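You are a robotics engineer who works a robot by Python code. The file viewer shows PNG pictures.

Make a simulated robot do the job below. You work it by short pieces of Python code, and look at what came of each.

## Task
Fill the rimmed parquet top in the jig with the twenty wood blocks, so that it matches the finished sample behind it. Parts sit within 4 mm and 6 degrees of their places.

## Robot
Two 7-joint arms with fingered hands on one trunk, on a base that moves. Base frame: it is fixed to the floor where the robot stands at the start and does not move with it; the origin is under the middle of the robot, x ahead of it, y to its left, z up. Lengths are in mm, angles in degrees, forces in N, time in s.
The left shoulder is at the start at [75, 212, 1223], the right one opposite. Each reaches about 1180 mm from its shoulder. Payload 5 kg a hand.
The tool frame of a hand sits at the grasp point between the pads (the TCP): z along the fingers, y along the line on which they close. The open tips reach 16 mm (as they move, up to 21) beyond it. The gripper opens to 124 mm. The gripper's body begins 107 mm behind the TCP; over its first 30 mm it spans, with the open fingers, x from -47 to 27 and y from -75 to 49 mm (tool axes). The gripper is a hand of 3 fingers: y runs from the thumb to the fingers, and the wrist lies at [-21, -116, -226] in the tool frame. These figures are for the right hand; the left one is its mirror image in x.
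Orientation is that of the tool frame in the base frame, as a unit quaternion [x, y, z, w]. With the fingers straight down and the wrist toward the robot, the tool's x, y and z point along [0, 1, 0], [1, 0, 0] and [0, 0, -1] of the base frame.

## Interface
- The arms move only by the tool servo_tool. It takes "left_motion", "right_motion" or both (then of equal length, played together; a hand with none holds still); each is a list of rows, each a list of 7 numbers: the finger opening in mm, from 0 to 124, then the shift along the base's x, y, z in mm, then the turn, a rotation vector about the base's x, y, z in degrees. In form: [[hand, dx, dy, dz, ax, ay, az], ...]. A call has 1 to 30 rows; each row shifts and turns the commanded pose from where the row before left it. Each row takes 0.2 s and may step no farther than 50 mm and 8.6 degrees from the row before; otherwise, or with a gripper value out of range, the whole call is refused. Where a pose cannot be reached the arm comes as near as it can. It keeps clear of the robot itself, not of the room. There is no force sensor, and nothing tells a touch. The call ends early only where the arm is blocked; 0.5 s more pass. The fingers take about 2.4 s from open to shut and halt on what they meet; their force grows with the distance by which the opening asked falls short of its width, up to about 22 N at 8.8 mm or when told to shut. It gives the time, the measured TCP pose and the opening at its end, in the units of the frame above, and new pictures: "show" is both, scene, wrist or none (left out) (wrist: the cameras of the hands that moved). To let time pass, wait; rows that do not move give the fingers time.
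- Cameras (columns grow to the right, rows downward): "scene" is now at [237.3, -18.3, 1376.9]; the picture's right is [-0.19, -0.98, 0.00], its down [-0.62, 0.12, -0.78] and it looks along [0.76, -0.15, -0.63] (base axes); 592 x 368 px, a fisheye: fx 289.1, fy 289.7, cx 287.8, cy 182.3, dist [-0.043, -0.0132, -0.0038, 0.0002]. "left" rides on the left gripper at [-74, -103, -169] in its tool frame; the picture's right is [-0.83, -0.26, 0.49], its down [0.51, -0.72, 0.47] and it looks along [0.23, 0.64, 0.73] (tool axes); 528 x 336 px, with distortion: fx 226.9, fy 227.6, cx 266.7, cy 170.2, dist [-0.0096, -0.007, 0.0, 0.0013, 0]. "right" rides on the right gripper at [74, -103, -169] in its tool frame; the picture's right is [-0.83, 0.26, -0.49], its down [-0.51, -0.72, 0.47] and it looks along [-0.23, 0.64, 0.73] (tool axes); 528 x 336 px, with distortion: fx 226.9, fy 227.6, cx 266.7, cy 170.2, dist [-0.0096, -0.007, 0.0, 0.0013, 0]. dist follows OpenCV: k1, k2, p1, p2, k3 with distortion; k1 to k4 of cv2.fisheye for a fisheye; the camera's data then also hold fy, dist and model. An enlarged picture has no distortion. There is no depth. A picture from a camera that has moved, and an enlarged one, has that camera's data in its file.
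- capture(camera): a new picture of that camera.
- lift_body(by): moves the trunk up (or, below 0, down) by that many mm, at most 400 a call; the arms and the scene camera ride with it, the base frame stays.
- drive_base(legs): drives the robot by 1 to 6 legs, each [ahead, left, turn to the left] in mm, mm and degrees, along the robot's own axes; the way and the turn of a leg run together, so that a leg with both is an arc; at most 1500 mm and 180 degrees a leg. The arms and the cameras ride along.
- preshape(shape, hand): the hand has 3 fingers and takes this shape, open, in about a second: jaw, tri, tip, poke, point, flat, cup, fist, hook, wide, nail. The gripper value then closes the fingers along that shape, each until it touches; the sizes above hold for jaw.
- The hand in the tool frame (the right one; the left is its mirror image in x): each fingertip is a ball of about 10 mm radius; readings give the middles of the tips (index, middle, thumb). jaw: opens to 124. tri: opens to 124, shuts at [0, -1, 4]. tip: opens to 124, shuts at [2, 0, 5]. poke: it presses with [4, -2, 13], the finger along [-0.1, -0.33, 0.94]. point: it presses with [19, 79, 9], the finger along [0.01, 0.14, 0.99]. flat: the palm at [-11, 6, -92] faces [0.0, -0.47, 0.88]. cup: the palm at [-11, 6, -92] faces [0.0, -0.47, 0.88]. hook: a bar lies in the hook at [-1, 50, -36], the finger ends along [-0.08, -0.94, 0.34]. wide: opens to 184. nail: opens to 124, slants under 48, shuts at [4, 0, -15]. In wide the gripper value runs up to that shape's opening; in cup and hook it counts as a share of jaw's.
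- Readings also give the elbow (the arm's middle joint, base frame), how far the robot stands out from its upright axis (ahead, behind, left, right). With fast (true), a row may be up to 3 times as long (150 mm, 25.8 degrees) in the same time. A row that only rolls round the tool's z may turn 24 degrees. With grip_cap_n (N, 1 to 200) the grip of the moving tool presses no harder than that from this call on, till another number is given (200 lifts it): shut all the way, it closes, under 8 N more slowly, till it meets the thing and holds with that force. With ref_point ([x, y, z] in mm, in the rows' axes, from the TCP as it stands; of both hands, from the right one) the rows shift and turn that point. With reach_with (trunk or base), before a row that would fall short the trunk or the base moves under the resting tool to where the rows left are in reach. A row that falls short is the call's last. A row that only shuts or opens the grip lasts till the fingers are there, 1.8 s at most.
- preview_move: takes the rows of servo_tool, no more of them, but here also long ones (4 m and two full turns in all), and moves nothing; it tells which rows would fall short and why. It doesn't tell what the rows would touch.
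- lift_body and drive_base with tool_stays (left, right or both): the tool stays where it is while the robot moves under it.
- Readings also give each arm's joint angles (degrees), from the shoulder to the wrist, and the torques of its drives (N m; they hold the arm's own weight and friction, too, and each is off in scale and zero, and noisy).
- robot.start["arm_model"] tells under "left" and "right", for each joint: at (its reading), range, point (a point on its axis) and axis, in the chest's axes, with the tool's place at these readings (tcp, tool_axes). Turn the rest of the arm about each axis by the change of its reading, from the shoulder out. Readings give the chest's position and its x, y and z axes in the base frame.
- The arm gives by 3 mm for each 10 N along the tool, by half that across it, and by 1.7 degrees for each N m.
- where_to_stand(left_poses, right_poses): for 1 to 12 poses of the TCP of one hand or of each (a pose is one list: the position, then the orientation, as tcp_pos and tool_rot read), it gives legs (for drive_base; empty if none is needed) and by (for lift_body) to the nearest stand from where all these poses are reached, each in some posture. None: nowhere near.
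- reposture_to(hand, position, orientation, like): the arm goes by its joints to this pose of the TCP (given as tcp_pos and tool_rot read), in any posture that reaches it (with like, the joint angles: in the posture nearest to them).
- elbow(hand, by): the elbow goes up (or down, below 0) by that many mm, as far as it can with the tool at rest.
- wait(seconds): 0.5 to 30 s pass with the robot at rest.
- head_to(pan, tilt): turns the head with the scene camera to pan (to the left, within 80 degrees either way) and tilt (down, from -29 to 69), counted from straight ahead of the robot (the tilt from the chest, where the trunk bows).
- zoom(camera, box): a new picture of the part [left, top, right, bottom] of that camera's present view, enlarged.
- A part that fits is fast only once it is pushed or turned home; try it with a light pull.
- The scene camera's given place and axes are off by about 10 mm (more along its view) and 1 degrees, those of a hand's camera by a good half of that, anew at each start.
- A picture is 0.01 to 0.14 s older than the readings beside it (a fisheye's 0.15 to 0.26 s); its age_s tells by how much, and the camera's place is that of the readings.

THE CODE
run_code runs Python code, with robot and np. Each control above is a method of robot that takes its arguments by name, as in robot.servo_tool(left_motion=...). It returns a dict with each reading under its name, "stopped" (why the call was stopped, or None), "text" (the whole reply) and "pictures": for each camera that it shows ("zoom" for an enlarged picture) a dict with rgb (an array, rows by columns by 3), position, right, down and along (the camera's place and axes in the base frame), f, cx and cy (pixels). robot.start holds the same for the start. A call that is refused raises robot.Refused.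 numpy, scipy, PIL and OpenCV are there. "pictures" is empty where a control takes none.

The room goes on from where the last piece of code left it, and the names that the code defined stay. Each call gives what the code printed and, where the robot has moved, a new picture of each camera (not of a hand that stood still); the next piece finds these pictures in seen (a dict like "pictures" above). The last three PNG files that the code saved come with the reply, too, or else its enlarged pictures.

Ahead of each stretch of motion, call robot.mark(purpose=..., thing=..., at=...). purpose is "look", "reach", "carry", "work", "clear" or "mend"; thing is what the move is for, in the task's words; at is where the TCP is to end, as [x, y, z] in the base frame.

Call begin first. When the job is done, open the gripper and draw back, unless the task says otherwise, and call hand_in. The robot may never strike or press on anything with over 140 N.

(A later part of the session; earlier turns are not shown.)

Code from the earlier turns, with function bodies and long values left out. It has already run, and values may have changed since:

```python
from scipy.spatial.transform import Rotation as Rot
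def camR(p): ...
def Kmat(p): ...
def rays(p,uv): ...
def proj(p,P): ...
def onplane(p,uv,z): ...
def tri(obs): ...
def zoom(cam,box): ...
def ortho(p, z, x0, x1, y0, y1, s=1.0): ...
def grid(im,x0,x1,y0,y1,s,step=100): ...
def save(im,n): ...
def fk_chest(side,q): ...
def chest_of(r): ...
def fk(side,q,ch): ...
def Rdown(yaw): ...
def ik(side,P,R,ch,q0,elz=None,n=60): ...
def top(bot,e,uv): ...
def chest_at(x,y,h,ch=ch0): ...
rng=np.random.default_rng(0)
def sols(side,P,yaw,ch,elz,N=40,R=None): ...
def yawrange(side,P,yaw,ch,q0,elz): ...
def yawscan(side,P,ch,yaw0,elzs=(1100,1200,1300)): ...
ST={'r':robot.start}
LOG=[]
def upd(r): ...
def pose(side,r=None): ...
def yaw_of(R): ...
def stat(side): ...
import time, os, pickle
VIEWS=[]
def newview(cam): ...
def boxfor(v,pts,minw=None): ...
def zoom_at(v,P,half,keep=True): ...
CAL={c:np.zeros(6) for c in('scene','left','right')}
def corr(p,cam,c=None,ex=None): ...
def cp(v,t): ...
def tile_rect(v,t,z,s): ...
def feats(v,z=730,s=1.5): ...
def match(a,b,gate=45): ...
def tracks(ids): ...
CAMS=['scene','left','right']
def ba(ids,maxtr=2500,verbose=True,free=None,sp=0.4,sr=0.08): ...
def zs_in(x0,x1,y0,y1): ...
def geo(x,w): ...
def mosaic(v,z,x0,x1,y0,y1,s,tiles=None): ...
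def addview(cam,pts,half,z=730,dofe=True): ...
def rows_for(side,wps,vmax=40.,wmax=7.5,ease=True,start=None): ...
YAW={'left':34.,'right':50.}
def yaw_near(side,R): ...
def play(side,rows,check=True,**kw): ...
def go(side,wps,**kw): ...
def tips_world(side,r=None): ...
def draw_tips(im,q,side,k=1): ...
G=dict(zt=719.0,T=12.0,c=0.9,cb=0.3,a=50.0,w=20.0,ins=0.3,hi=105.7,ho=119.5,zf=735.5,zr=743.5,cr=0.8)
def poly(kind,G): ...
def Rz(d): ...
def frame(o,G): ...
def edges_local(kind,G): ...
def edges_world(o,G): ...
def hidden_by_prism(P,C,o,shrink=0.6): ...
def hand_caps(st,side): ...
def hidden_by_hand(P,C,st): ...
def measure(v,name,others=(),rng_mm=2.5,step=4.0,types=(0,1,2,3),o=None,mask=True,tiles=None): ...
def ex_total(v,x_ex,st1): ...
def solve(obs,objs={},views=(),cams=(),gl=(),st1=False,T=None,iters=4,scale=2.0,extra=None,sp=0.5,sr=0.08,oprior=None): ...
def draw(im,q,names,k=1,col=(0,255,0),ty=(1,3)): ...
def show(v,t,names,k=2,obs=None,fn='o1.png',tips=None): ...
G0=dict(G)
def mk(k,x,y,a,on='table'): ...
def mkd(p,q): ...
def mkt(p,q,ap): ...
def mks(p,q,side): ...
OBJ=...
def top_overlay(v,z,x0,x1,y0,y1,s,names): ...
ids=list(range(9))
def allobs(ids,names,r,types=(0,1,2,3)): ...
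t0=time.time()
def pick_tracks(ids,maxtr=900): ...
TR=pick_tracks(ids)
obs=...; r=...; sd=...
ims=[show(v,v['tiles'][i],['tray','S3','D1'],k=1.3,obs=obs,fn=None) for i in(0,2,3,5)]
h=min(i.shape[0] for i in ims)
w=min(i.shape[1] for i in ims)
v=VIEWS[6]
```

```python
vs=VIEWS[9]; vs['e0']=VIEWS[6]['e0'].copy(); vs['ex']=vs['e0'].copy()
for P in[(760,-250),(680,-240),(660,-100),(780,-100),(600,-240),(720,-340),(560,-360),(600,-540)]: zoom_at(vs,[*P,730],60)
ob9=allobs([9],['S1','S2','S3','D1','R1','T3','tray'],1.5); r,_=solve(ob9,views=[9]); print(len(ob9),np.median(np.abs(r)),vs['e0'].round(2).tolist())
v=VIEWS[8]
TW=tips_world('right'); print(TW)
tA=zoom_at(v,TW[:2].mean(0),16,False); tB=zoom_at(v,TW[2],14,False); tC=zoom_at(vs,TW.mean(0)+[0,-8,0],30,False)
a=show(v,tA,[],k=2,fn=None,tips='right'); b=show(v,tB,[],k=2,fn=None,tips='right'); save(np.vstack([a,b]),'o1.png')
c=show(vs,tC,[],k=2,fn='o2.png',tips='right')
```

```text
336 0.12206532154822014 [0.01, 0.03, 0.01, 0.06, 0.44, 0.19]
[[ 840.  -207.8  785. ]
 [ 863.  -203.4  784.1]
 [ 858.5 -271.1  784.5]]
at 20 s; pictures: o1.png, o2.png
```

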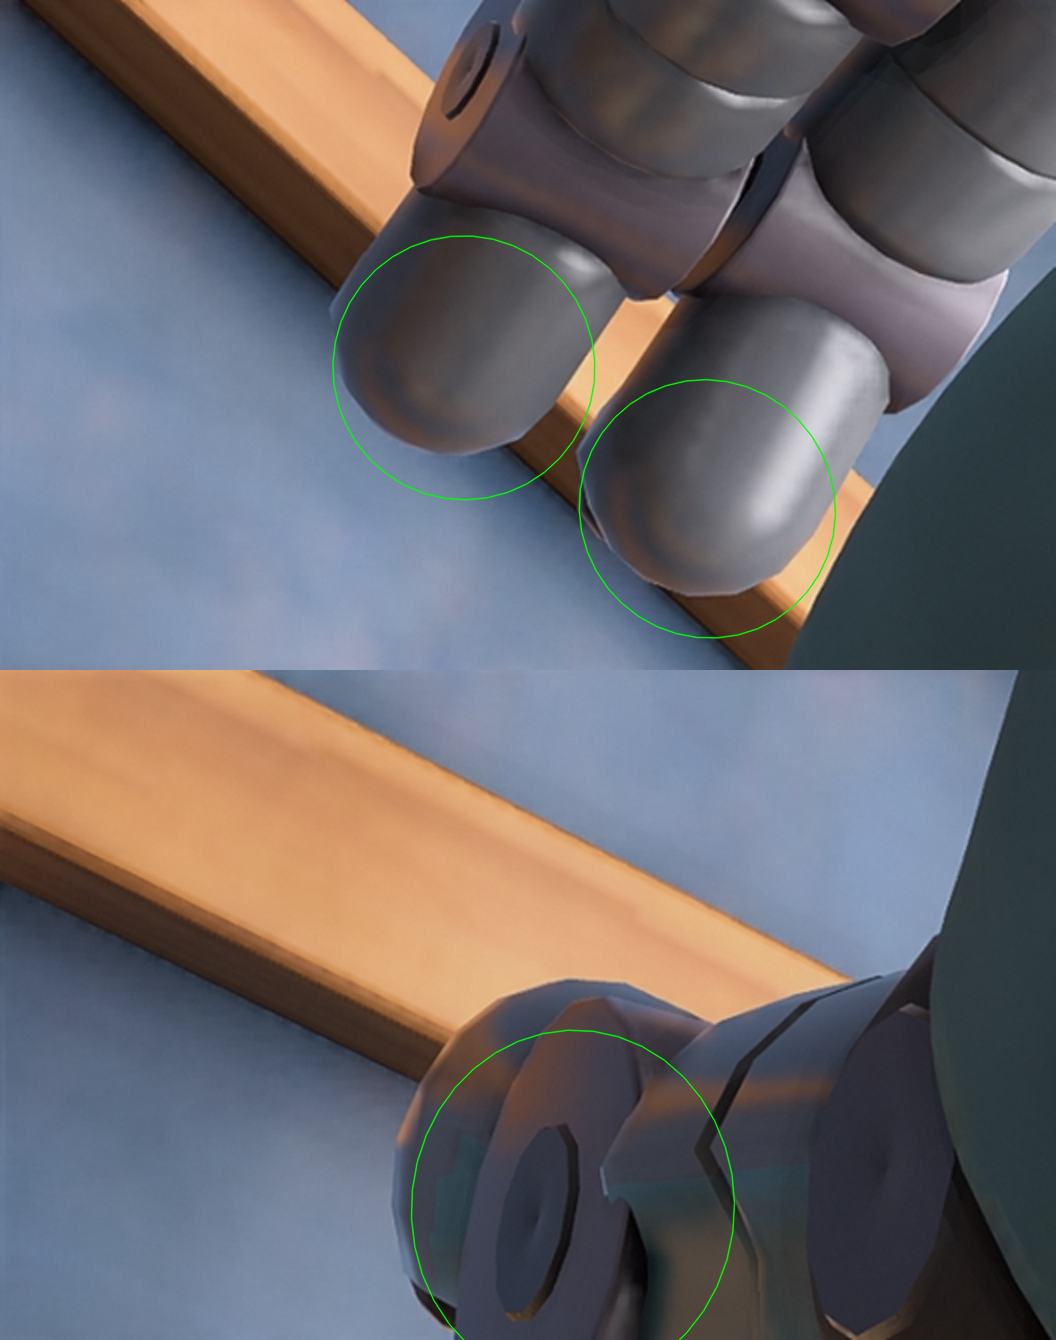

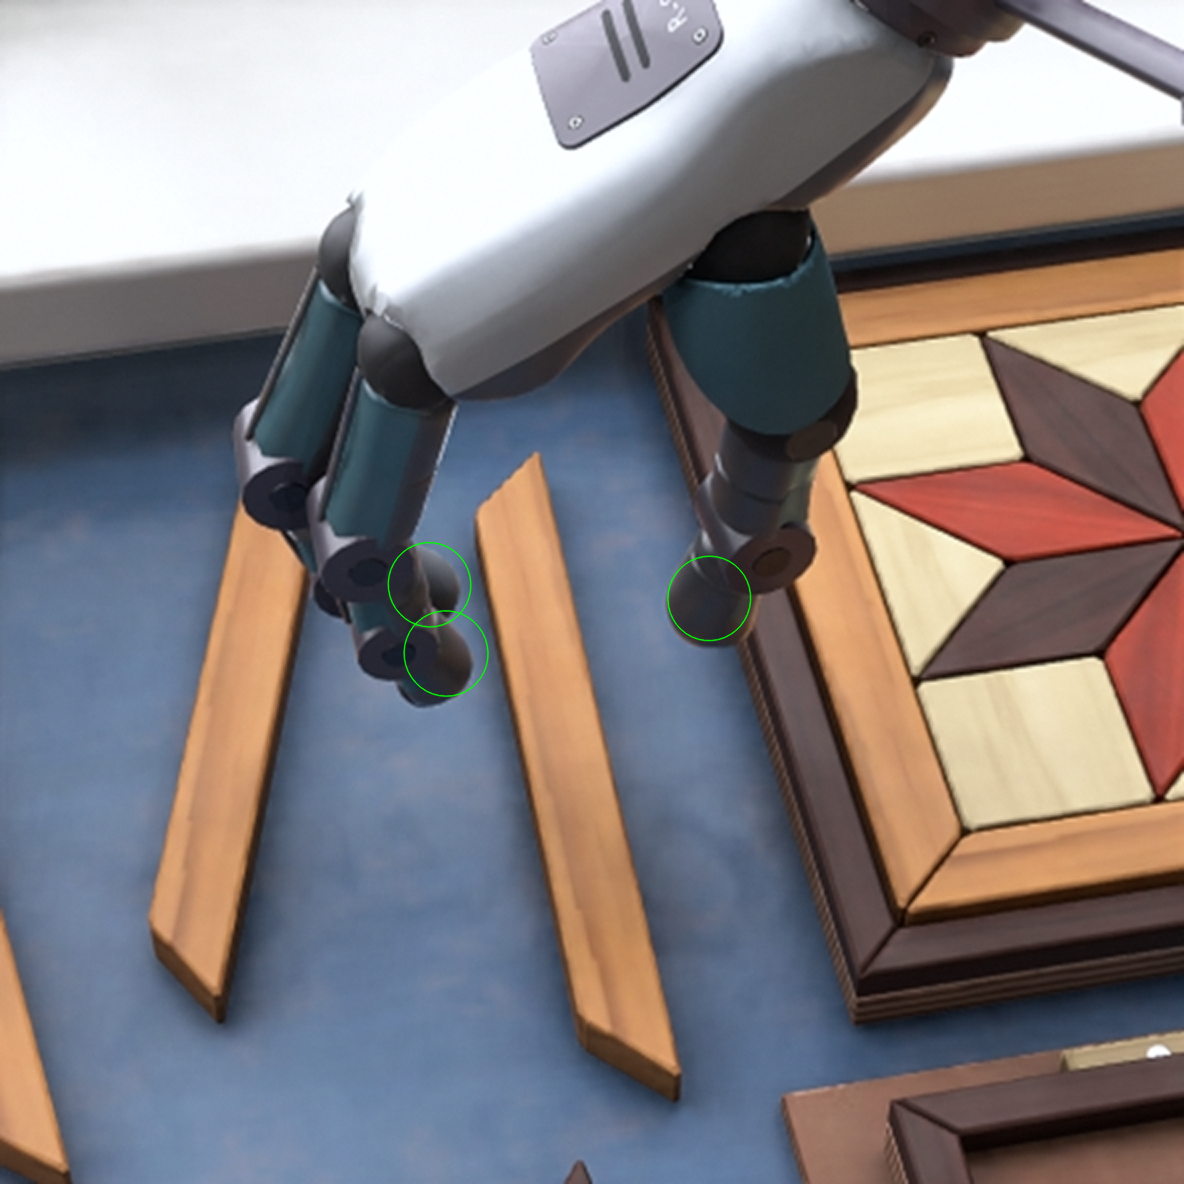

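```python
def u2(x,y): return ((x+.5)/2-.5,(y+.5)/2-.5)
p,R=pose('right')
for nm,ta,ua,uc,k in(('index',tA,(455,338),(435,667),0),('middle',tA,(703,480),(424,587),1),('thumb',tB,(570,497),(713,602),2)):
    Xb,e=tri([(cp(v,ta),u2(*ua)),(cp(vs,tC),u2(*uc))]); print(nm,Xb,np.round(e,2),'tool',(Xb-p)@R,'read',ST['r']['right_fingertips'][k])
r=robot.capture(camera='right'); print(r['text'])
for L in LOG: print(L['right_finger_gap'],L['right_fingertips'],L['left_fingertips'])
```

```text
index [ 838.5 -204.9  782.6] [0.7 0.7] tool [ 9.5 33.8  7.2] read [8.5, 30.7, 4.8]
middle [ 861.5 -202.2  785. ] [0.1 0.1] tool [-13.6  32.7   4.8] read [-14.9, 31.2, 5.6]
thumb [ 855.6 -271.3  787.2] [1. 1.] tool [  3.7 -34.5   2. ] read [0.8, -34.8, 4.7]
taken
124.0 [[8.8, 70.3, 4.4], [-16.5, 71.3, 4.6], [-0.4, -72.0, 1.6]] [[-8.7, 71.4, 4.2], [15.9, 72.4, 5.0], [0.5, -71.9, 2.2]]
124.0 [[8.8, 70.3, 4.4], [-16.5, 71.3, 4.6], [-0.4, -72.0, 1.6]] [[-8.7, 71.4, 4.2], [15.9, 72.4, 5.0], [0.5, -71.9, 2.2]]
124.0 [[8.8, 70.3, 4.4], [-16.5, 71.3, 4.6], [-0.4, -72.0, 1.6]] [[-8.7, 71.4, 4.2], [15.9, 72.4, 5.0], [0.5, -71.9, 2.2]]
124.0 [[8.8, 70.3, 4.4], [-16.5, 71.3, 4.6], [-0.4, -72.0, 1.6]] [[-8.7, 71.4, 4.2], [15.9, 72.4, 5.0], [0.5, -71.9, 2.2]]
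124.0 [[8.8, 70.3, 4.4], [-16.5, 71.3, 4.6], [-0.4, -72.0, 1.6]] [[-8.7, 71.4, 4.2], [15.9, 72.4, 5.0], [0.5, -71.9, 2.2]]
45.8 [[8.5, 30.7, 4.8], [-14.9, 31.2, 5.6], [0.8, -34.8, 4.7]] [[-8.7, 71.4, 4.2], [15.9, 72.4, 5.0], [0.5, -71.9, 2.2]]
at 20 s; pictures: none, as the robot has not moved
```

```python
TIPOBS=[]
def tipobs(v,t,uv,side,k,sg=1.0):
    b=rays(t,[uv])[0]@camR(t).T; TIPOBS.append((v['id'],b,side,k,sg))
for ta,ua,uc,k in((tA,(455,338),(435,667),0),(tA,(703,480),(424,587),1),(tB,(570,497),(713,602),2)):
    tipobs(v,ta,u2(*ua),'right',k); tipobs(vs,tC,u2(*uc),'right',k,1.5)
def tipres():
    out=[]
    for i,b,side,k,sg in TIPOBS:
        v=VIEWS[i]; q=corr(v['base'],v['cam'],None,None if v['cam']==side else v.get('ex')); d=b@camR(q); e=tips_world(side,v['st'])[k]-q['position']
        out+=list((e-(e@d)*d)/sg)
    return np.array(out)
OBS0=obs+ob9; ids=list(range(10))
r,sd=solve(OBS0,{n:[0,1,2] for n in OBJ},views=ids,cams=CAMS,gl=list(G),st1=True,T=TR,iters=3,extra=tipres)
print({k:(round(float(x),2),round(float(sd[id(G),k]),2)) for k,x in G.items()})
with np.printoptions(precision=2):
    for c in CAMS: print(c,CAL[c],np.array([sd[id(CAL[c]),k] for k in range(6)]))
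    for n in('S3','tray'): print(n,OBJ[n]['p'][:3])
    for i in ids: print(i,VIEWS[i]['e0'])
    print(tipres().reshape(-1,3))
```

```text
{'zt': (720.46, 1.21), 'T': (12.17, 0.4), 'c': (0.23, 0.07), 'cb': (0.3, 0.39), 'a': (50.01, 0.09), 'w': (21.97, 0.06), 'ins': (0.47, 0.03), 'hi': (107.7, 0.17), 'ho': (120.78, 0.2), 'zf': (738.39, 1.14), 'zr': (747.01, 1.17), 'cr': (0.81, 0.3)}
scene [ -0.23   1.14   0.47  -6.55   3.67 -22.48] [0.05 0.07 0.07 0.67 0.64 0.84]
left [-0.18  0.02 -0.2  -0.53 -2.57 -8.54] [0.1  0.11 0.1  1.2  1.29 1.15]
right [ 0.31 -0.37  0.37 -0.37 -3.43 17.95] [0.06 0.06 0.07 0.48 0.55 0.88]
S3 [ 857.03 -237.54  -80.82]
tray [ 642.68 -454.05   11.03]
0 [-0.04  0.03 -0.   -0.25  0.54 -0.23]
1 [-0.02 -0.02 -0.02  0.13 -0.69 -0.68]
2 [ 0.    0.02  0.04  0.13  0.14 -0.08]
3 [ 0.01  0.04  0.01  0.22 -1.47 -0.16]
4 [ 0.04  0.03 -0.01 -0.01  0.39  0.48]
5 [-0.   -0.02 -0.04 -0.09 -0.15  0.11]
6 [-0.01 -0.08 -0.03  0.05  0.61  0.2 ]
7 [-0.04 -0.01 -0.03  0.07  0.7  -0.1 ]
8 [ 0.05  0.04  0.08 -0.03 -0.35  0.44]
9 [0.03 0.03 0.   0.01 0.38 0.18]
[[ 0.51 -0.35 -0.14]
 [ 1.26 -0.95  1.11]
 [ 0.1  -0.41 -0.3 ]
 [-0.06 -0.04 -0.06]
 [ 0.24 -0.46 -0.1 ]
 [ 0.21  1.5   0.09]]
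at 20 s; pictures: none, as the robot has not moved
```

```python
def true_pose(v):
    side=v['cam']; p,R=pose(side,v['st']); ex=v.get('ex',np.zeros(6)); c=corr(v['base'],side)['position']
    Rx=Rot.from_rotvec(np.radians(ex[:3])).as_matrix(); return c+ex[3:]+Rx@(p-c),Rx@R
def tcp_for(cxy,yaw,off,z):
    """TCP so that world point cxy lies at tool (off x, off y)"""
    R=Rdown(yaw); q=np.array([cxy[0],cxy[1],z])-R@np.array([off[0],off[1],0]); return q
o=OBJ['S3']['p']; yw=o[2]+180; P=tcp_for(o[:2],yw,(-2,0),739.0); print(P,yw)
robot.mark(purpose='reach',thing='border strip',at=P.tolist())
go('right',[(P,yw,40)],vmax=20,start=true_pose(VIEWS[8])); stat('right')
```

```text
[ 855.1 -237.9  739. ] 99.17779602656411
right p [ 850.4 -238.6  739.6] yaw 98.95 z [0.006, 0.0, -1.0] gap 40.2 jaw tips [[8.3, 28.8, 5.4], [-15.1, 29.9, 4.9], [0.9, -31.3, 4.2]] q [99.0, 34.6, -91.3, 80.8, 108.6, -52.9, -61.4] elb [603.9, -661.4, 1084.9] t 21.2
at 21 s; pictures: scene, right
```

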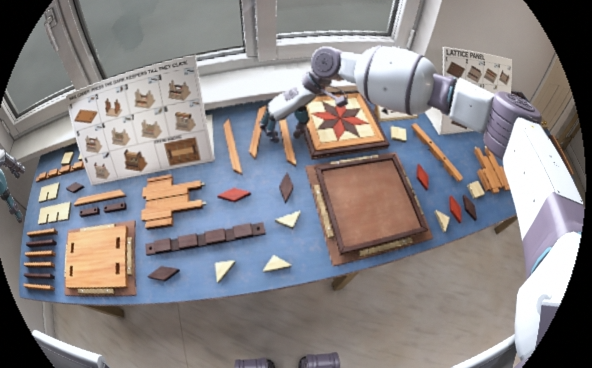

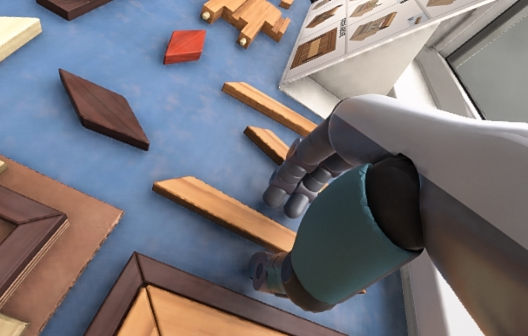

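```python
def localize(v,names,others=(),r0=2.5,**kw):
    for rr in(r0,1.2):
        ob=[o for n in names for o in measure(v,n,others,rng_mm=rr)]
        r,sd=solve(ob,views=[v['id']],**kw)
    print('view',v['id'],v['cam'],'n',len(ob),'med %.2f'%np.median(np.abs(r)),'ex',v['e0'].round(2).tolist()); return ob
v=addview('right',[(770,-250),(815,-245),(680,-240),(740,-310),(700,-330),(790,-150),(750,-110),(660,-100),(600,-240)],36)
ob=localize(v,['S1','S2','S3','D1','R1','T3','tray']); OBS0+=ob
print(true_pose(v)[0],yaw_of(true_pose(v)[1]))
t=zoom('right',[200,160,340,310]); show(v,t,['S3'],tips='right');
```

```text
view 10 right n 211 med 0.11 ex [0.03, 0.01, 0.09, 0.37, 0.9, 1.22]
[ 850.6 -237.5  740.9] 99.03839145090879
at 21 s; pictures: o1.png
```

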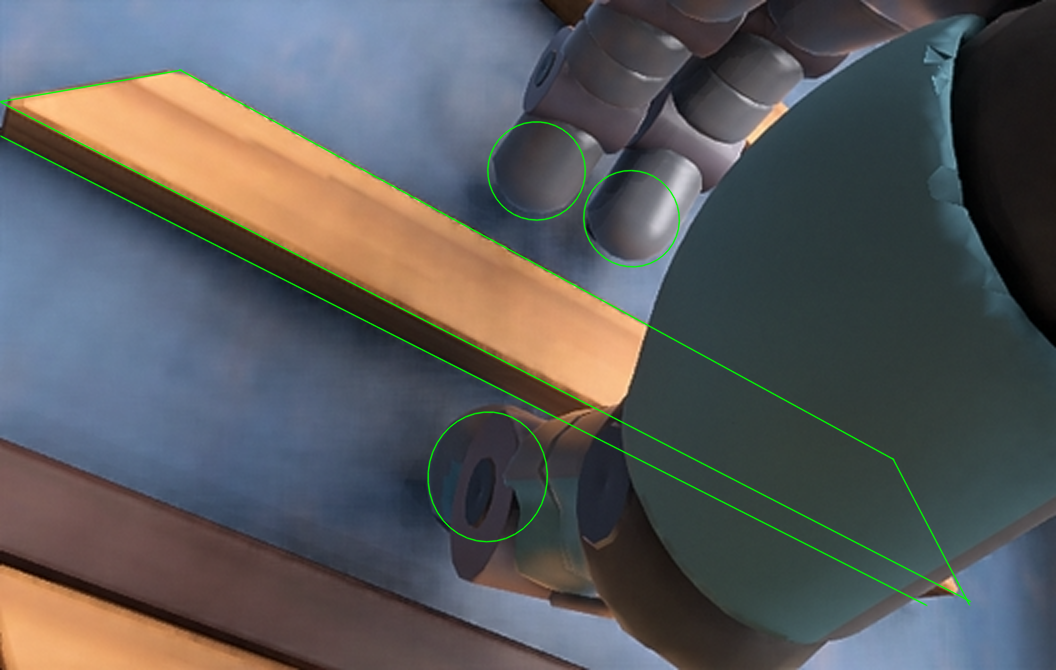

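```python
r=play('right',[[30,3,0.3,-1.5,0,0,0],[30,0,0,0,0,0,0],[0,0,0,0,0,0,0]],grip_cap_n=8); stat('right')
v=addview('right',[(770,-250),(815,-245),(680,-240),(740,-310),(700,-330),(790,-150),(750,-110),(660,-100),(600,-240)],36,dofe=False)
ob=localize(v,['S1','S2','D1','R1','T3','tray']); OBS0+=ob
print(true_pose(v)[0],yaw_of(true_pose(v)[1]))
t=zoom('right',[200,160,340,310]); show(v,t,['S3'],tips='right');
```

```text
right p [ 854.1 -238.5  738.9] yaw 98.95 z [0.006, 0.0, -1.0] gap 18.3 jaw tips [[8.5, 17.6, 5.0], [-16.2, 17.8, 5.4], [-0.2, -21.2, 4.0]] q [99.7, 34.2, -92.3, 80.0, 109.8, -52.5, -62.2] elb [606.2, -662.5, 1088.4] t 22.9
view 11 right n 166 med 0.11 ex [-0.06, 0.15, 0.03, -1.72, 1.78, -0.42]
[ 851.9 -236.9  738.2] 98.97588416862689
at 23 s; pictures: scene, right, o1.png
```

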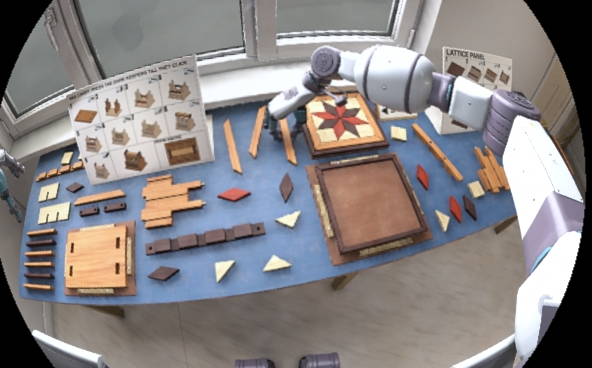

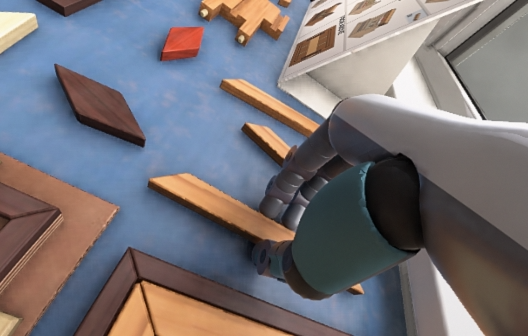

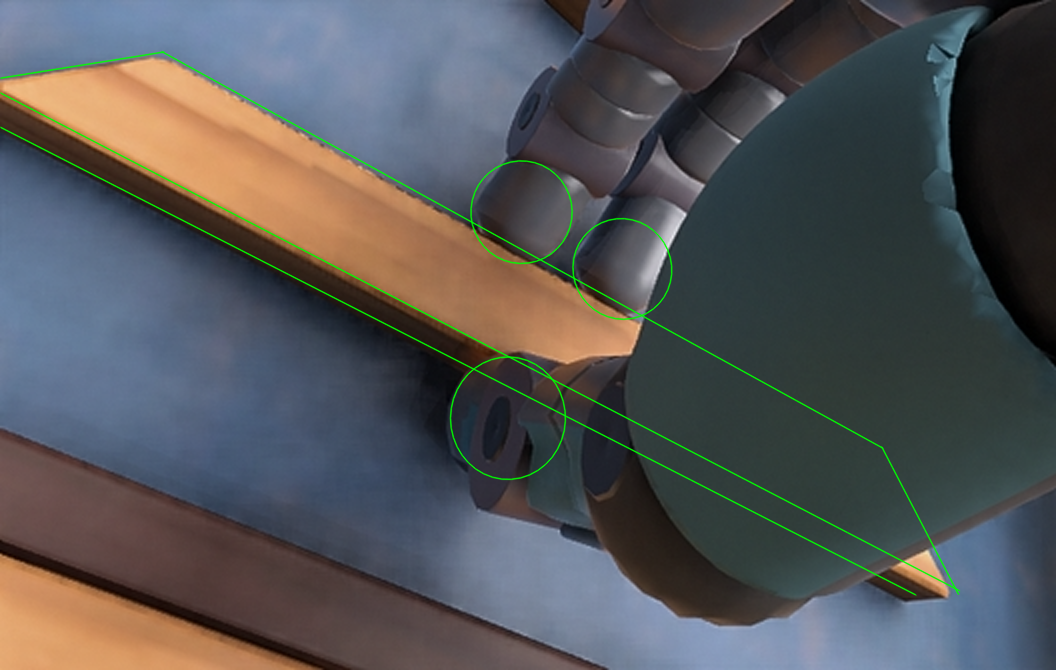

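```python
lib2=r'''
def autotiles(v,names,zf=None,maxn=14):
    p=cp(v,v['base']); H,W=p['rgb'].shape[:2]; pts=[]
    for n in names:
        A,B,N,_=edges_world(OBJ[n],G)
        for i in range(1,len(A),4):
            L=np.linalg.norm(B[i]-A[i]); k=max(3,int(L/(8 if n!='tray' else 20))); pts+=[A[i]+(B[i]-A[i])*u for u in np.linspace(0.05,0.95,k)]
    P=np.array(pts); P=P[(P-p['position'])@camR(p)[2]>0.55*np.linalg.norm(P-p['position'],axis=1)*(0.6 if v['cam']=='scene' else 1)]
    if not len(P): return
    P=P[~hidden_by_hand(P,p['position'],v['st'])]; uv=proj(p,P); uv=uv[(uv[:,0]>3)&(uv[:,0]<W-3)&(uv[:,1]>3)&(uv[:,1]<H-3)]
    zf=zf or (6 if v['cam']=='scene' else 4); bw=W/zf; bh=bw*0.9 if v['cam']=='scene' else H/zf
    if v['cam']=='scene': bw*=0.9
    mg=7; n=0
    while len(uv)>2 and n<maxn:
        cand=np.vstack([uv+[a*bw*.3,b*bh*.3] for a in(-1,0,1) for b in(-1,0,1)]); cand=np.clip(cand,[bw/2,bh/2],[W-bw/2,H-bh/2])
        ins=(np.abs(cand[:,None,0]-uv[None,:,0])<bw/2-mg)&(np.abs(cand[:,None,1]-uv[None,:,1])<bh/2-mg); k=ins.sum(1).argmax()
        if ins[k].sum()<2: break
        c=cand[k]; v['tiles'].append(zoom(v['cam'],[c[0]-bw/2,c[1]-bh/2,c[0]+bw/2,c[1]+bh/2])); uv=uv[~ins[k]]; n+=1
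def set_pose(name,t,R,on='abs'):
    a=np.degrees(np.arctan2(R[1,0],R[0,0])); rv=np.degrees(Rot.from_matrix(Rz(a).T@R).as_rotvec()); a+=rv[2]
    old=OBJ[name]['p'][2]; a+=360*np.round((old-a)/360)
    OBJ[name]['p'][:]=[t[0],t[1],a,t[2],rv[0],rv[1]]; OBJ[name]['on']=on
HELD={}
def hold(name,side,hp):
    t,R=frame(OBJ[name],G); HELD[side]=(name,(t-hp[0])@hp[1],hp[1].T@R)
def predict(side,hp):
    name,t,R=HELD[side]; set_pose(name,hp[0]+hp[1]@t,hp[1]@R)
def tray2w(u,v): return OBJ['tray']['p'][:2]+Rz(OBJ['tray']['p'][2])[:2,:2]@[u,v]
def w2tray(xy): return Rz(OBJ['tray']['p'][2])[:2,:2].T@(np.array(xy[:2])-OBJ['tray']['p'][:2])
def slot(kind,ang):
    """nominal (u,v,angle) in the tray frame; ang = direction from the middle"""
    a=50.;h=a*(1+np.sqrt(.5)); e=np.array([np.cos(np.radians(ang)),np.sin(np.radians(ang))])
    if kind=='s': return np.r_[e*(h+11),ang]
    if kind=='q': return np.r_[e*(h-a/2)*np.sqrt(2),ang-45]
    if kind=='t': return np.r_[e*h,ang+180]
    if kind=='d': return np.r_[e*a*np.cos(np.pi/8),ang]
SYM={'s':360,'t':360,'q':90,'d':180}
SLOT={}
def dev(name):
    o=OBJ[name]; s=slot(o['k'],SLOT[name]); d=w2tray(o['p'])-s[:2]; m=SYM[o['k']]
    return np.r_[d,(o['p'][2]-OBJ['tray']['p'][2]-s[2]+m/2)%m-m/2]
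def hand_for(side,name,duv=(0,0),dz=0,yaw_hint=None,da=0):
    """hand pose (p,R) that puts the held block level at its slot + duv, its underside dz over the floor"""
    _,t,R=HELD[side]; o=OBJ[name]; s=slot(o['k'],SLOT[name]); m=SYM[o['k']]; best=None
    for k in range(-8,9):
        a=OBJ['tray']['p'][2]+s[2]+k*m+da; Rh=Rz(a)@R.T; y=yaw_of(Rh); d=abs((y-(YAW[side] if yaw_hint is None else yaw_hint)+180)%360-180)
        if best is None or d<best[0]-1e-6: best=(d,Rh)
    Rh=best[1]; return np.r_[tray2w(*(s[:2]+duv)),G['zf']+dz]-Rh@t,Rh
def near(y,ref): return y+360*np.round((ref-y)/360)
def free_statics(): return [n for n,o in OBJ.items() if o['on']=='table' and n not in UNSURE]
UNSURE=set()
def placed(): return [n for n,o in OBJ.items() if o['on']=='tray']
'''
open('lib2.py','w').write(lib2); exec(lib2)
v=VIEWS[11]; ob=measure(v,'S3',rng_mm=2.5); solve(ob,{'S3':[0,1,2]}); ob=measure(v,'S3',rng_mm=1.2); r,_=solve(ob,{'S3':[0,1,2]}); print(OBJ['S3']['p'],np.median(np.abs(r)))
hp=true_pose(v); hold('S3','right',hp); SLOT['S3']=-90; print(HELD['right'])
P,Rh=hand_for('right','S3',(0,0.5),15); yw=yaw_of(Rh); print(P,yw)
robot.mark(purpose='carry',thing='border strip',at=(P-[0,0,12]).tolist())
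p0=hp[0]
go('right',[(p0+[0,0,20],99,0),(p0+[-15,-10,55],99,0),(P+[10,12,22],yw,0),(P,yw,0)],vmax=32,start=hp); stat('right')
```

```text
[ 857.5 -238.9  -81.2    0.     0.     0. ] 0.06739284218981823
('S3', array([-5.2, -2.8, 17.8]), array([[ 0., -1., -0.],
       [-1., -0., -0.],
       [ 0.,  0., -1.]]))
[ 655.4 -546.3  771.2] 101.22093037949791
right p [ 655.4 -545.2  770.7] yaw 101.25 z [-0.002, -0.002, -1.0] gap 17.9 jaw tips [[8.5, 17.6, 5.0], [-15.6, 18.2, 4.4], [0.4, -18.5, 2.8]] q [95.2, 75.8, -91.9, 109.7, 114.8, -55.9, -78.9] elb [369.0, -893.6, 1163.4] t 26.3
at 26 s; pictures: scene, right
```

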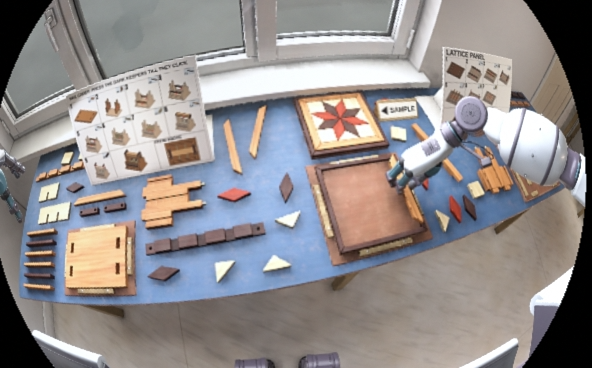

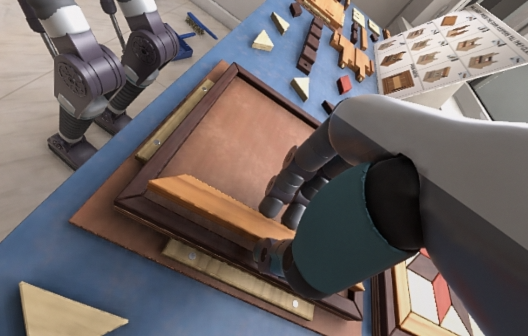

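```python
lib3=r'''
def visible_statics(v,maxd=330):
    q=cp(v,v['base']); H,W=q['rgb'].shape[:2]; out=[]
    for n in free_statics():
        t,_=frame(OBJ[n],G); u=proj(q,t)[0]
        if (t-q['position'])@camR(q)[2]>0 and 10<u[0]<W-10 and 10<u[1]<H-10 and np.linalg.norm(t[:2]-pose(v['cam'] if v['cam']!='scene' else 'right',v['st'])[0][:2])<maxd and not hidden_by_hand(t[None],q['position'],v['st'])[0]: out.append(n)
    return out
def meas_many(views,names,rr,types=(0,1,2,3)):
    oth=[n for n in OBJ if n!='tray' and OBJ[n]['on']!='table']
    return [o for v in views for n in names for o in measure(v,n,oth,rng_mm=rr,types=types)]
def observe(side,extra=(),scene=True,ref=('tray',),refit=(),verbose=True,r0=2.5):
    name=HELD[side][0] if side in HELD else None
    v=newview(side); V=[v]
    if name: predict(side,pose(side))
    st=sorted([n for n in visible_statics(v) if n!=name],key=lambda n:np.linalg.norm(OBJ[n]['p'][:2]-pose(side)[0][:2]))[:2]
    ref=list(ref)+[n for n in st if n not in ref]; mov=([name] if name else [])+list(refit)
    autotiles(v,mov,zf=5); autotiles(v,ref,zf=3,maxn=9)
    if scene:
        s=newview('scene'); V.append(s); autotiles(s,mov+[n for n in ref if n=='tray' or 'tray' not in ref],maxn=10)
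    for rr in(r0+1,1.3):
        ob=meas_many(V,ref,rr)
        for u in V:
            o=[x for x in ob if x[0]==u['id']]
            if len(o)>10: solve(o,views=[u['id']],sp=1.0,sr=0.12,iters=3,scale=2 if rr<2 else 4)
        if name: predict(side,true_pose(v))
    obr=ob; obm=[]
    if mov:
        for rr in(r0,1.5,1.0):
            obm=meas_many(V,mov,rr)
            for n in mov:
                o=[x for x in obm if x[1]==n]
                if len(o)>6: solve(o,{n:[0,1,2,3,4,5] if OBJ[n]['on']=='abs' else [0,1,2]},oprior={0:2,1:2,2:2,3:1.5,4:2,5:2},iters=3,scale=2 if rr<2 else 4)
    fr={n:[0,1,2,3,4,5] if OBJ[n]['on']=='abs' else [0,1,2] for n in mov if sum(x[1]==n for x in obm)>6}
    ob=obr+obm; r,sd=solve(ob,fr,views=[u['id'] for u in V],sp=1.0,sr=0.12,iters=2,oprior={0:2,1:2,2:2,3:1.5,4:2,5:2})
    hp=true_pose(v)
    if verbose:
        for u in V: print(' view',u['id'],u['cam'],'ex',u['e0'].round(2).tolist(),{n:(int(k.sum()),round(float(np.median(np.abs(r[k]))),2)) for n in ref+mov for k in [np.array([x[0]==u['id'] and x[1]==n for x in ob])] if k.any()})
        print(' hand',hp[0],'yaw %.2f'%yaw_of(hp[1]),'tilt',hp[1][:2,2].round(4).tolist())
        for n in fr:
            p=OBJ[n]['p']; print(' ',n,p.round(2).tolist(),'sd',[round(float(sd[id(p),k]),2) for k in fr[n]],('dev '+str(dev(n).round(2).tolist())) if n in SLOT else '',('over floor %.1f'%(p[3]-G['zf'])) if OBJ[n]['on']=='abs' else '')
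    if name: hold(name,side,hp); print('  in hand',HELD[side][1])
    LAST.update(V=V,ob=ob,hp=hp); return hp
LAST={}
def look(view,P,half,names,fn='o1.png',k=2,tips=None,dots=True):
    t=zoom_at(view,P,half,False); return show(view,t,names,k=k,obs=LAST.get('ob') if dots else None,fn=fn,tips=tips)
'''
open('lib3.py','w').write(lib3); exec(lib3)
hp=observe('right')
v,s=LAST['V']
look(v,[*tray2w(-55,-96),755],55,['S3','tray'],'o1.png'); look(s,[*tray2w(0,-96),755],95,['S3','tray'],'o2.png');
```

```text
view 12 right ex [0.01, 0.04, -0.04, -1.05, 2.15, 0.36] {'tray': (85, 0.04), 'T4': (6, 0.11), 'S3': (33, 0.09)}
 view 13 scene ex [0.01, 0.04, 0.04, 0.05, 0.3, 0.22] {'tray': (118, 0.04), 'T4': (15, 0.35), 'S3': (35, 0.16)}
 hand [ 654.3 -543.1  771. ] yaw 101.21 tilt [-0.0025, -0.002]
  S3 [659.18, -545.52, -78.08, 754.14, -0.35, -1.16] sd [0.25, 0.17, 0.13, 0.25, 0.21, 0.81] dev [-1.31, 3.41, 0.89] over floor 15.7
  in hand [-4.3 -3.3 16.9]
at 26 s; pictures: o1.png, o2.png
```

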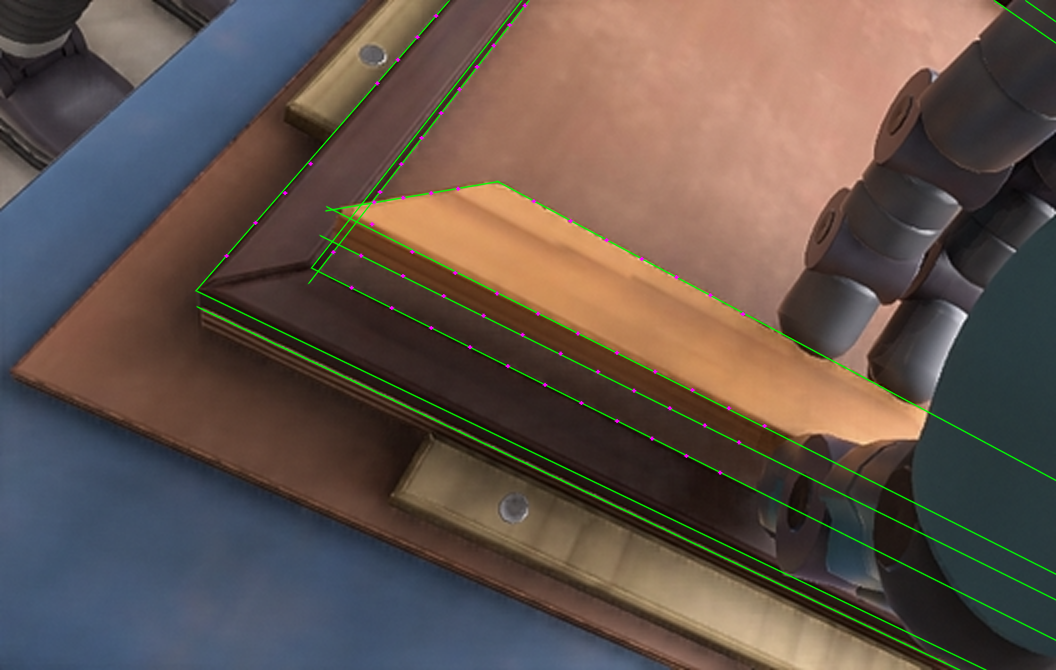

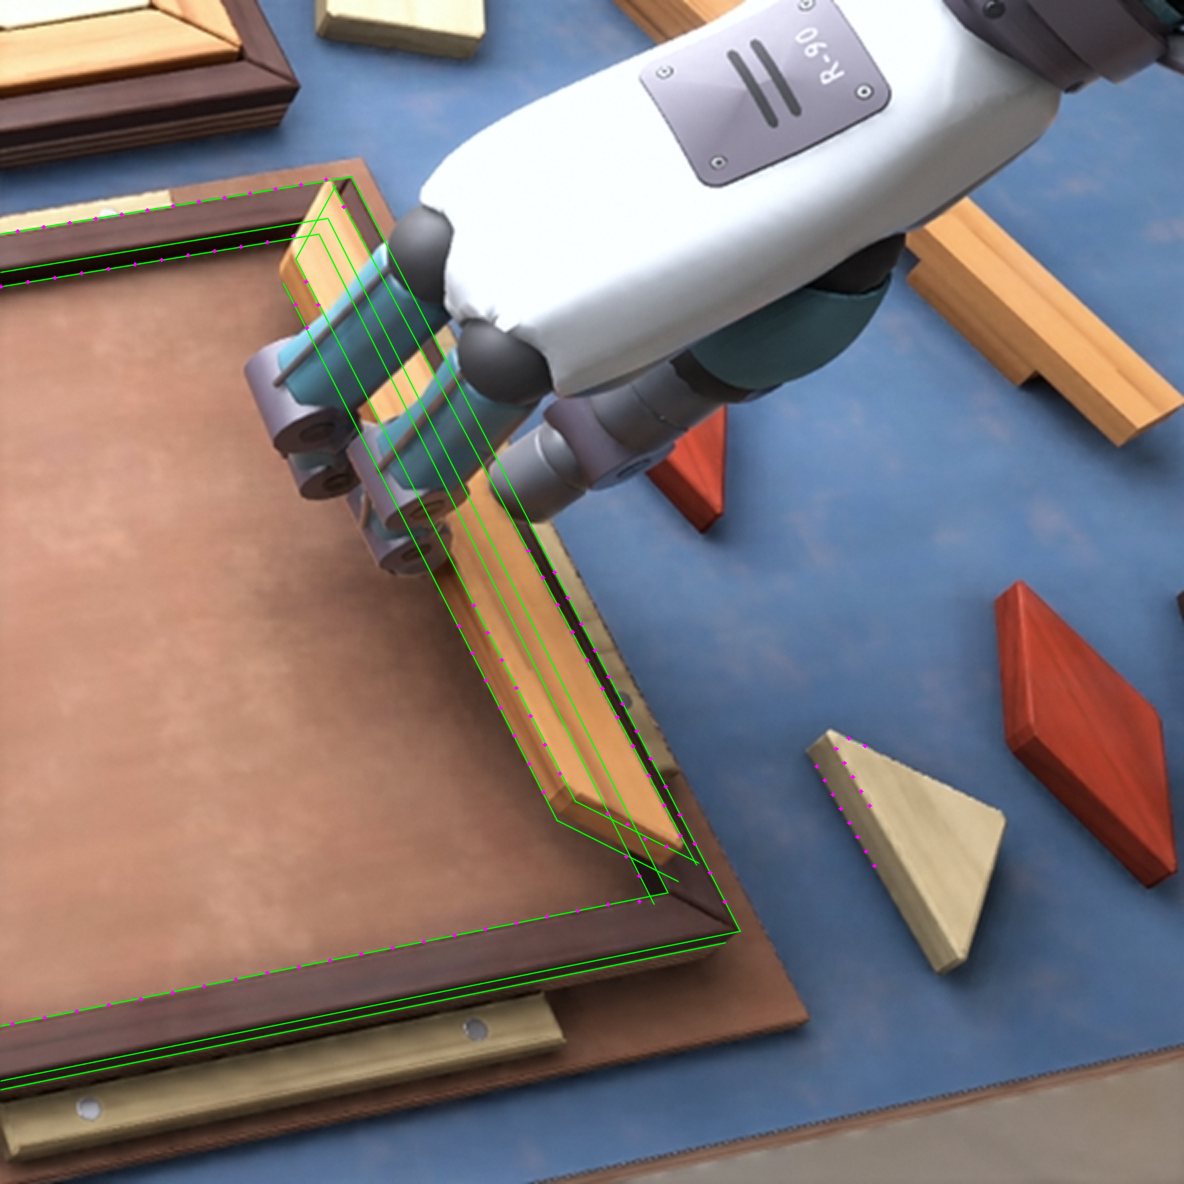

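```python
lib4=r'''
def fit_multi(V,name,dofs=None,spread=(2,2,1.5,2,2,2),n=14,verbose=True,rrs=(2.5,1.5,1.0),lam=0.02):
    o=OBJ[name]; p0=o['p'].copy(); dofs=dofs or ([0,1,2,3,4,5] if o['on']=='abs' else [0,1,2]); res=[]
    for i in range(n):
        o['p'][:]=p0
        if i: o['p'][dofs]+=rng.normal(size=len(dofs))*np.array(spread)[dofs]*0.8
        for rr in rrs:
            ob=meas_many(V,[name],rr)
            if len(ob)<6: break
            r,sd=solve(ob,{name:dofs},oprior={0:3,1:3,2:3,3:3,4:4,5:4},iters=2,scale=2 if rr<2 else 4)
        else:
            sg=np.array([x[4] for x in ob]); sc=np.exp(-0.5*(r/np.maximum(sg*1.3,0.2))**2).sum()
            res.append((sc,o['p'].copy(),ob,[sd[id(o['p']),k] for k in dofs]))
    if not res: o['p'][:]=p0; print(name,'not seen'); return []
    res.sort(key=lambda a:-a[0]); o['p'][:]=res[0][1]
    if verbose:
        shown=[]
        for sc,p,ob,sd in res:
            if not any(np.abs(p-q).max()<0.6 for q in shown) and len(shown)<3: shown.append(p); print('  ',name,'score %.1f/%d'%(sc,len(ob)),p.round(2).tolist(),'sd',np.round(sd,2).tolist())
    return res[0][2]
'''
open('lib4.py','w').write(lib4); exec(lib4)
t0=time.time(); ob=fit_multi(LAST['V'],'S3',n=16); print(time.time()-t0,dev('S3'))
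LAST['ob']=ob
look(v,[*tray2w(-55,-96),755],55,['S3'],'o1.png'); look(s,[*tray2w(0,-96),755],95,['S3'],'o2.png');
```

```text
S3 score 60.9/68 [659.17, -545.52, -78.08, 754.15, -0.35, -1.15] sd [0.24, 0.15, 0.12, 0.22, 0.19, 0.87]
   S3 score 60.1/67 [662.05, -544.9, -78.06, 754.2, -0.33, -1.27] sd [0.3, 0.16, 0.11, 0.19, 0.18, 0.94]
   S3 score 59.2/67 [662.72, -544.66, -78.01, 754.25, -0.18, -0.94] sd [0.34, 0.17, 0.11, 0.2, 0.18, 0.9]
2.9212489128112793 [-1.3  3.4  0.9]
at 26 s; pictures: o1.png, o2.png
```

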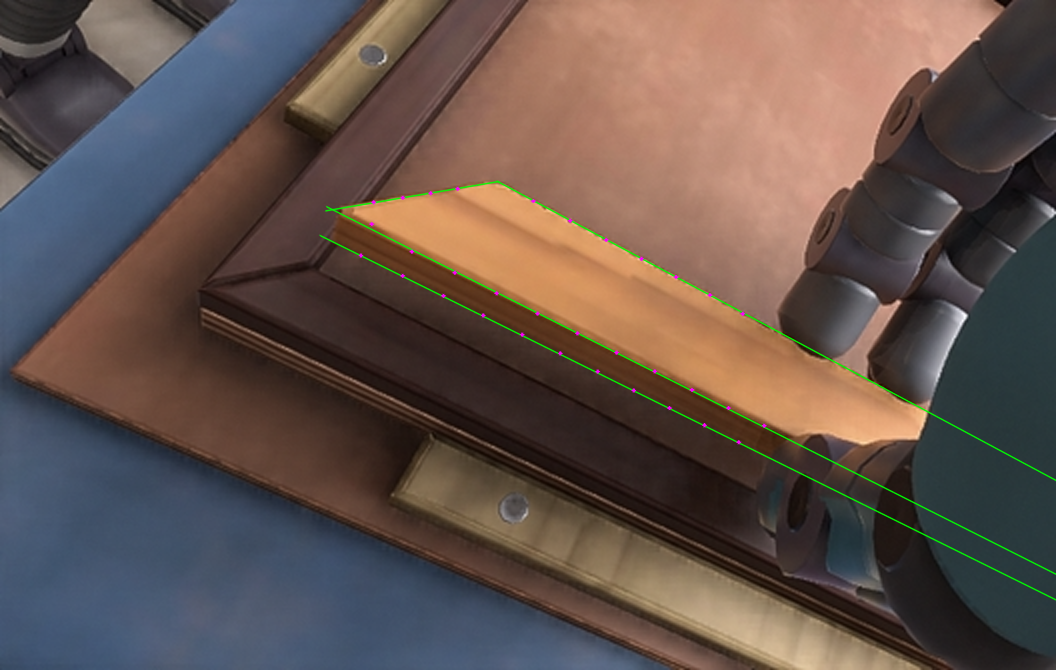

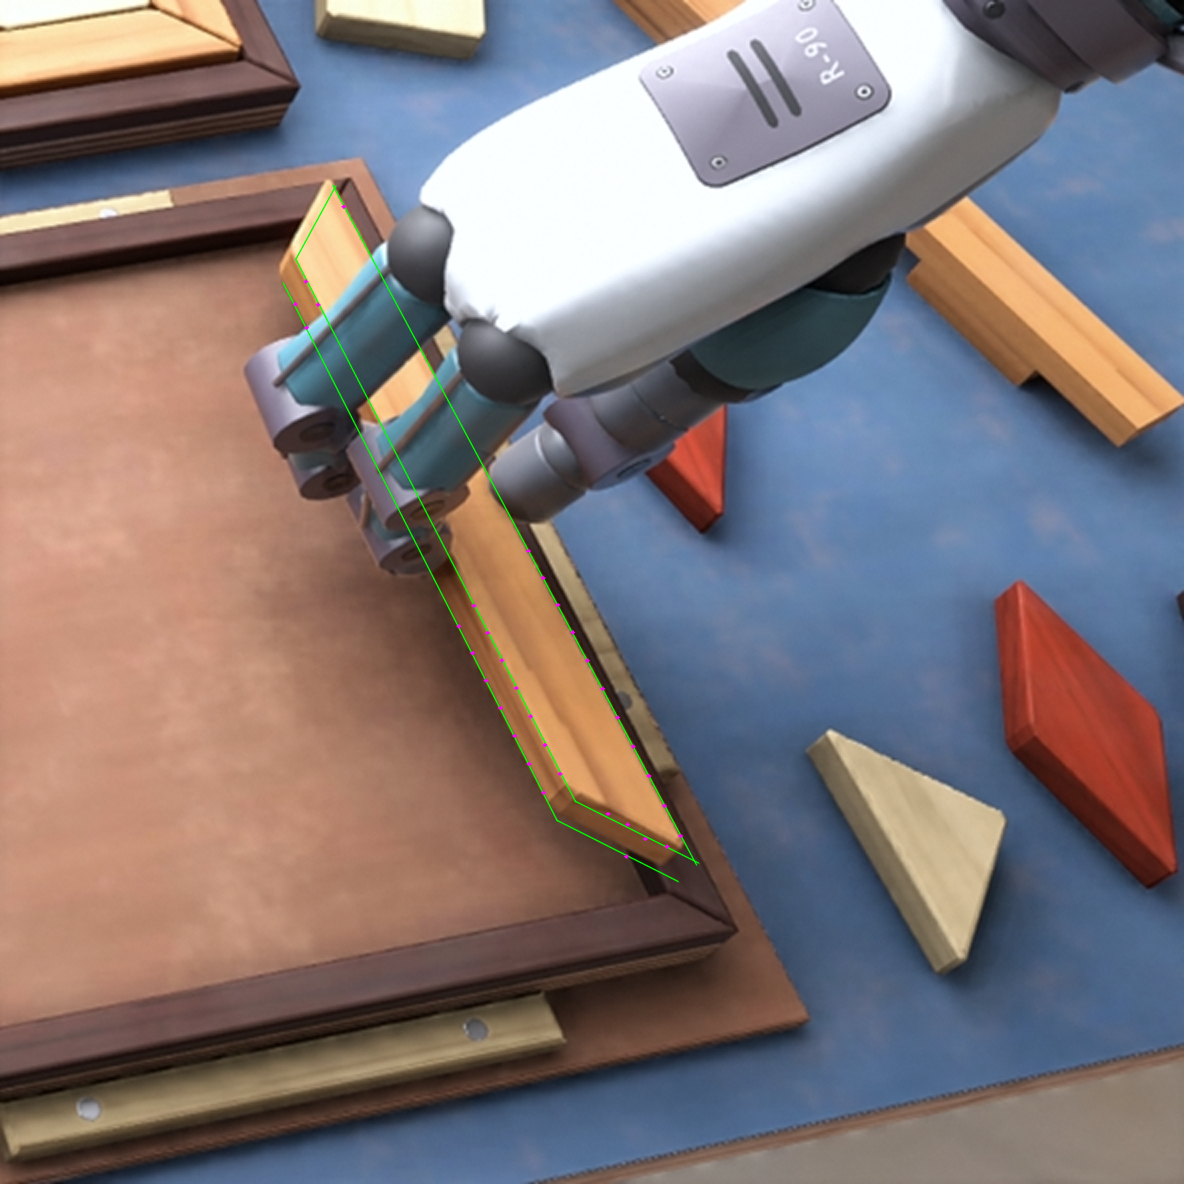

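```python
print(v['base']['age_s'],s['base']['age_s'])
upd(robot.wait(seconds=0.5)); stat('right')
hp=observe('right'); v,s=LAST['V']
ob=fit_multi(LAST['V'],'S3',n=10); print(dev('S3'))
look(v,[*tray2w(-55,-96),755],55,['S3','tray'],'o1.png'); look(s,[*tray2w(0,-96),755],95,['S3'],'o2.png');
```

```text
0.018 0.245
right p [ 655.6 -545.   771. ] yaw 101.25 z [-0.004, -0.004, -1.0] gap 17.9 jaw tips [[8.5, 17.6, 5.0], [-15.6, 18.2, 4.4], [0.4, -18.5, 2.8]] q [95.2, 75.8, -91.9, 109.7, 114.7, -55.9, -78.8] elb [369.0, -893.6, 1163.4] t 26.8
 view 14 right ex [0.03, 0.04, -0.07, -1.17, 2.09, 0.28] {'tray': (87, 0.04), 'T4': (6, 0.12), 'S3': (33, 0.06)}
 view 15 scene ex [-0.01, 0.05, 0.03, 0.02, 0.72, 0.53] {'tray': (118, 0.04), 'T4': (1, 0.48), 'S3': (39, 0.2)}
 hand [ 654.4 -542.9  771.3] yaw 101.18 tilt [-0.0042, -0.0039]
  S3 [658.95, -544.92, -78.06, 753.45, -0.4, -1.12] sd [0.23, 0.16, 0.13, 0.25, 0.2, 0.81] dev [-1.42, 4.05, 0.91] over floor 15.1
  in hand [-4.1 -2.8 17.8]
   S3 score 65.5/72 [658.96, -544.92, -78.06, 753.45, -0.39, -1.16] sd [0.22, 0.14, 0.12, 0.21, 0.19, 0.86]
   S3 score 45.9/62 [654.47, -547.68, -76.78, 751.28, 1.77, -3.45] sd [0.35, 0.17, 0.15, 0.26, 0.25, 1.03]
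   S3 score 45.7/59 [662.38, -545.18, -79.68, 751.99, -3.03, -1.67] sd [0.37, 0.18, 0.17, 0.27, 0.3, 1.05]
[-1.4  4.   0.9]
at 27 s; pictures: scene, o1.png, o2.png
```

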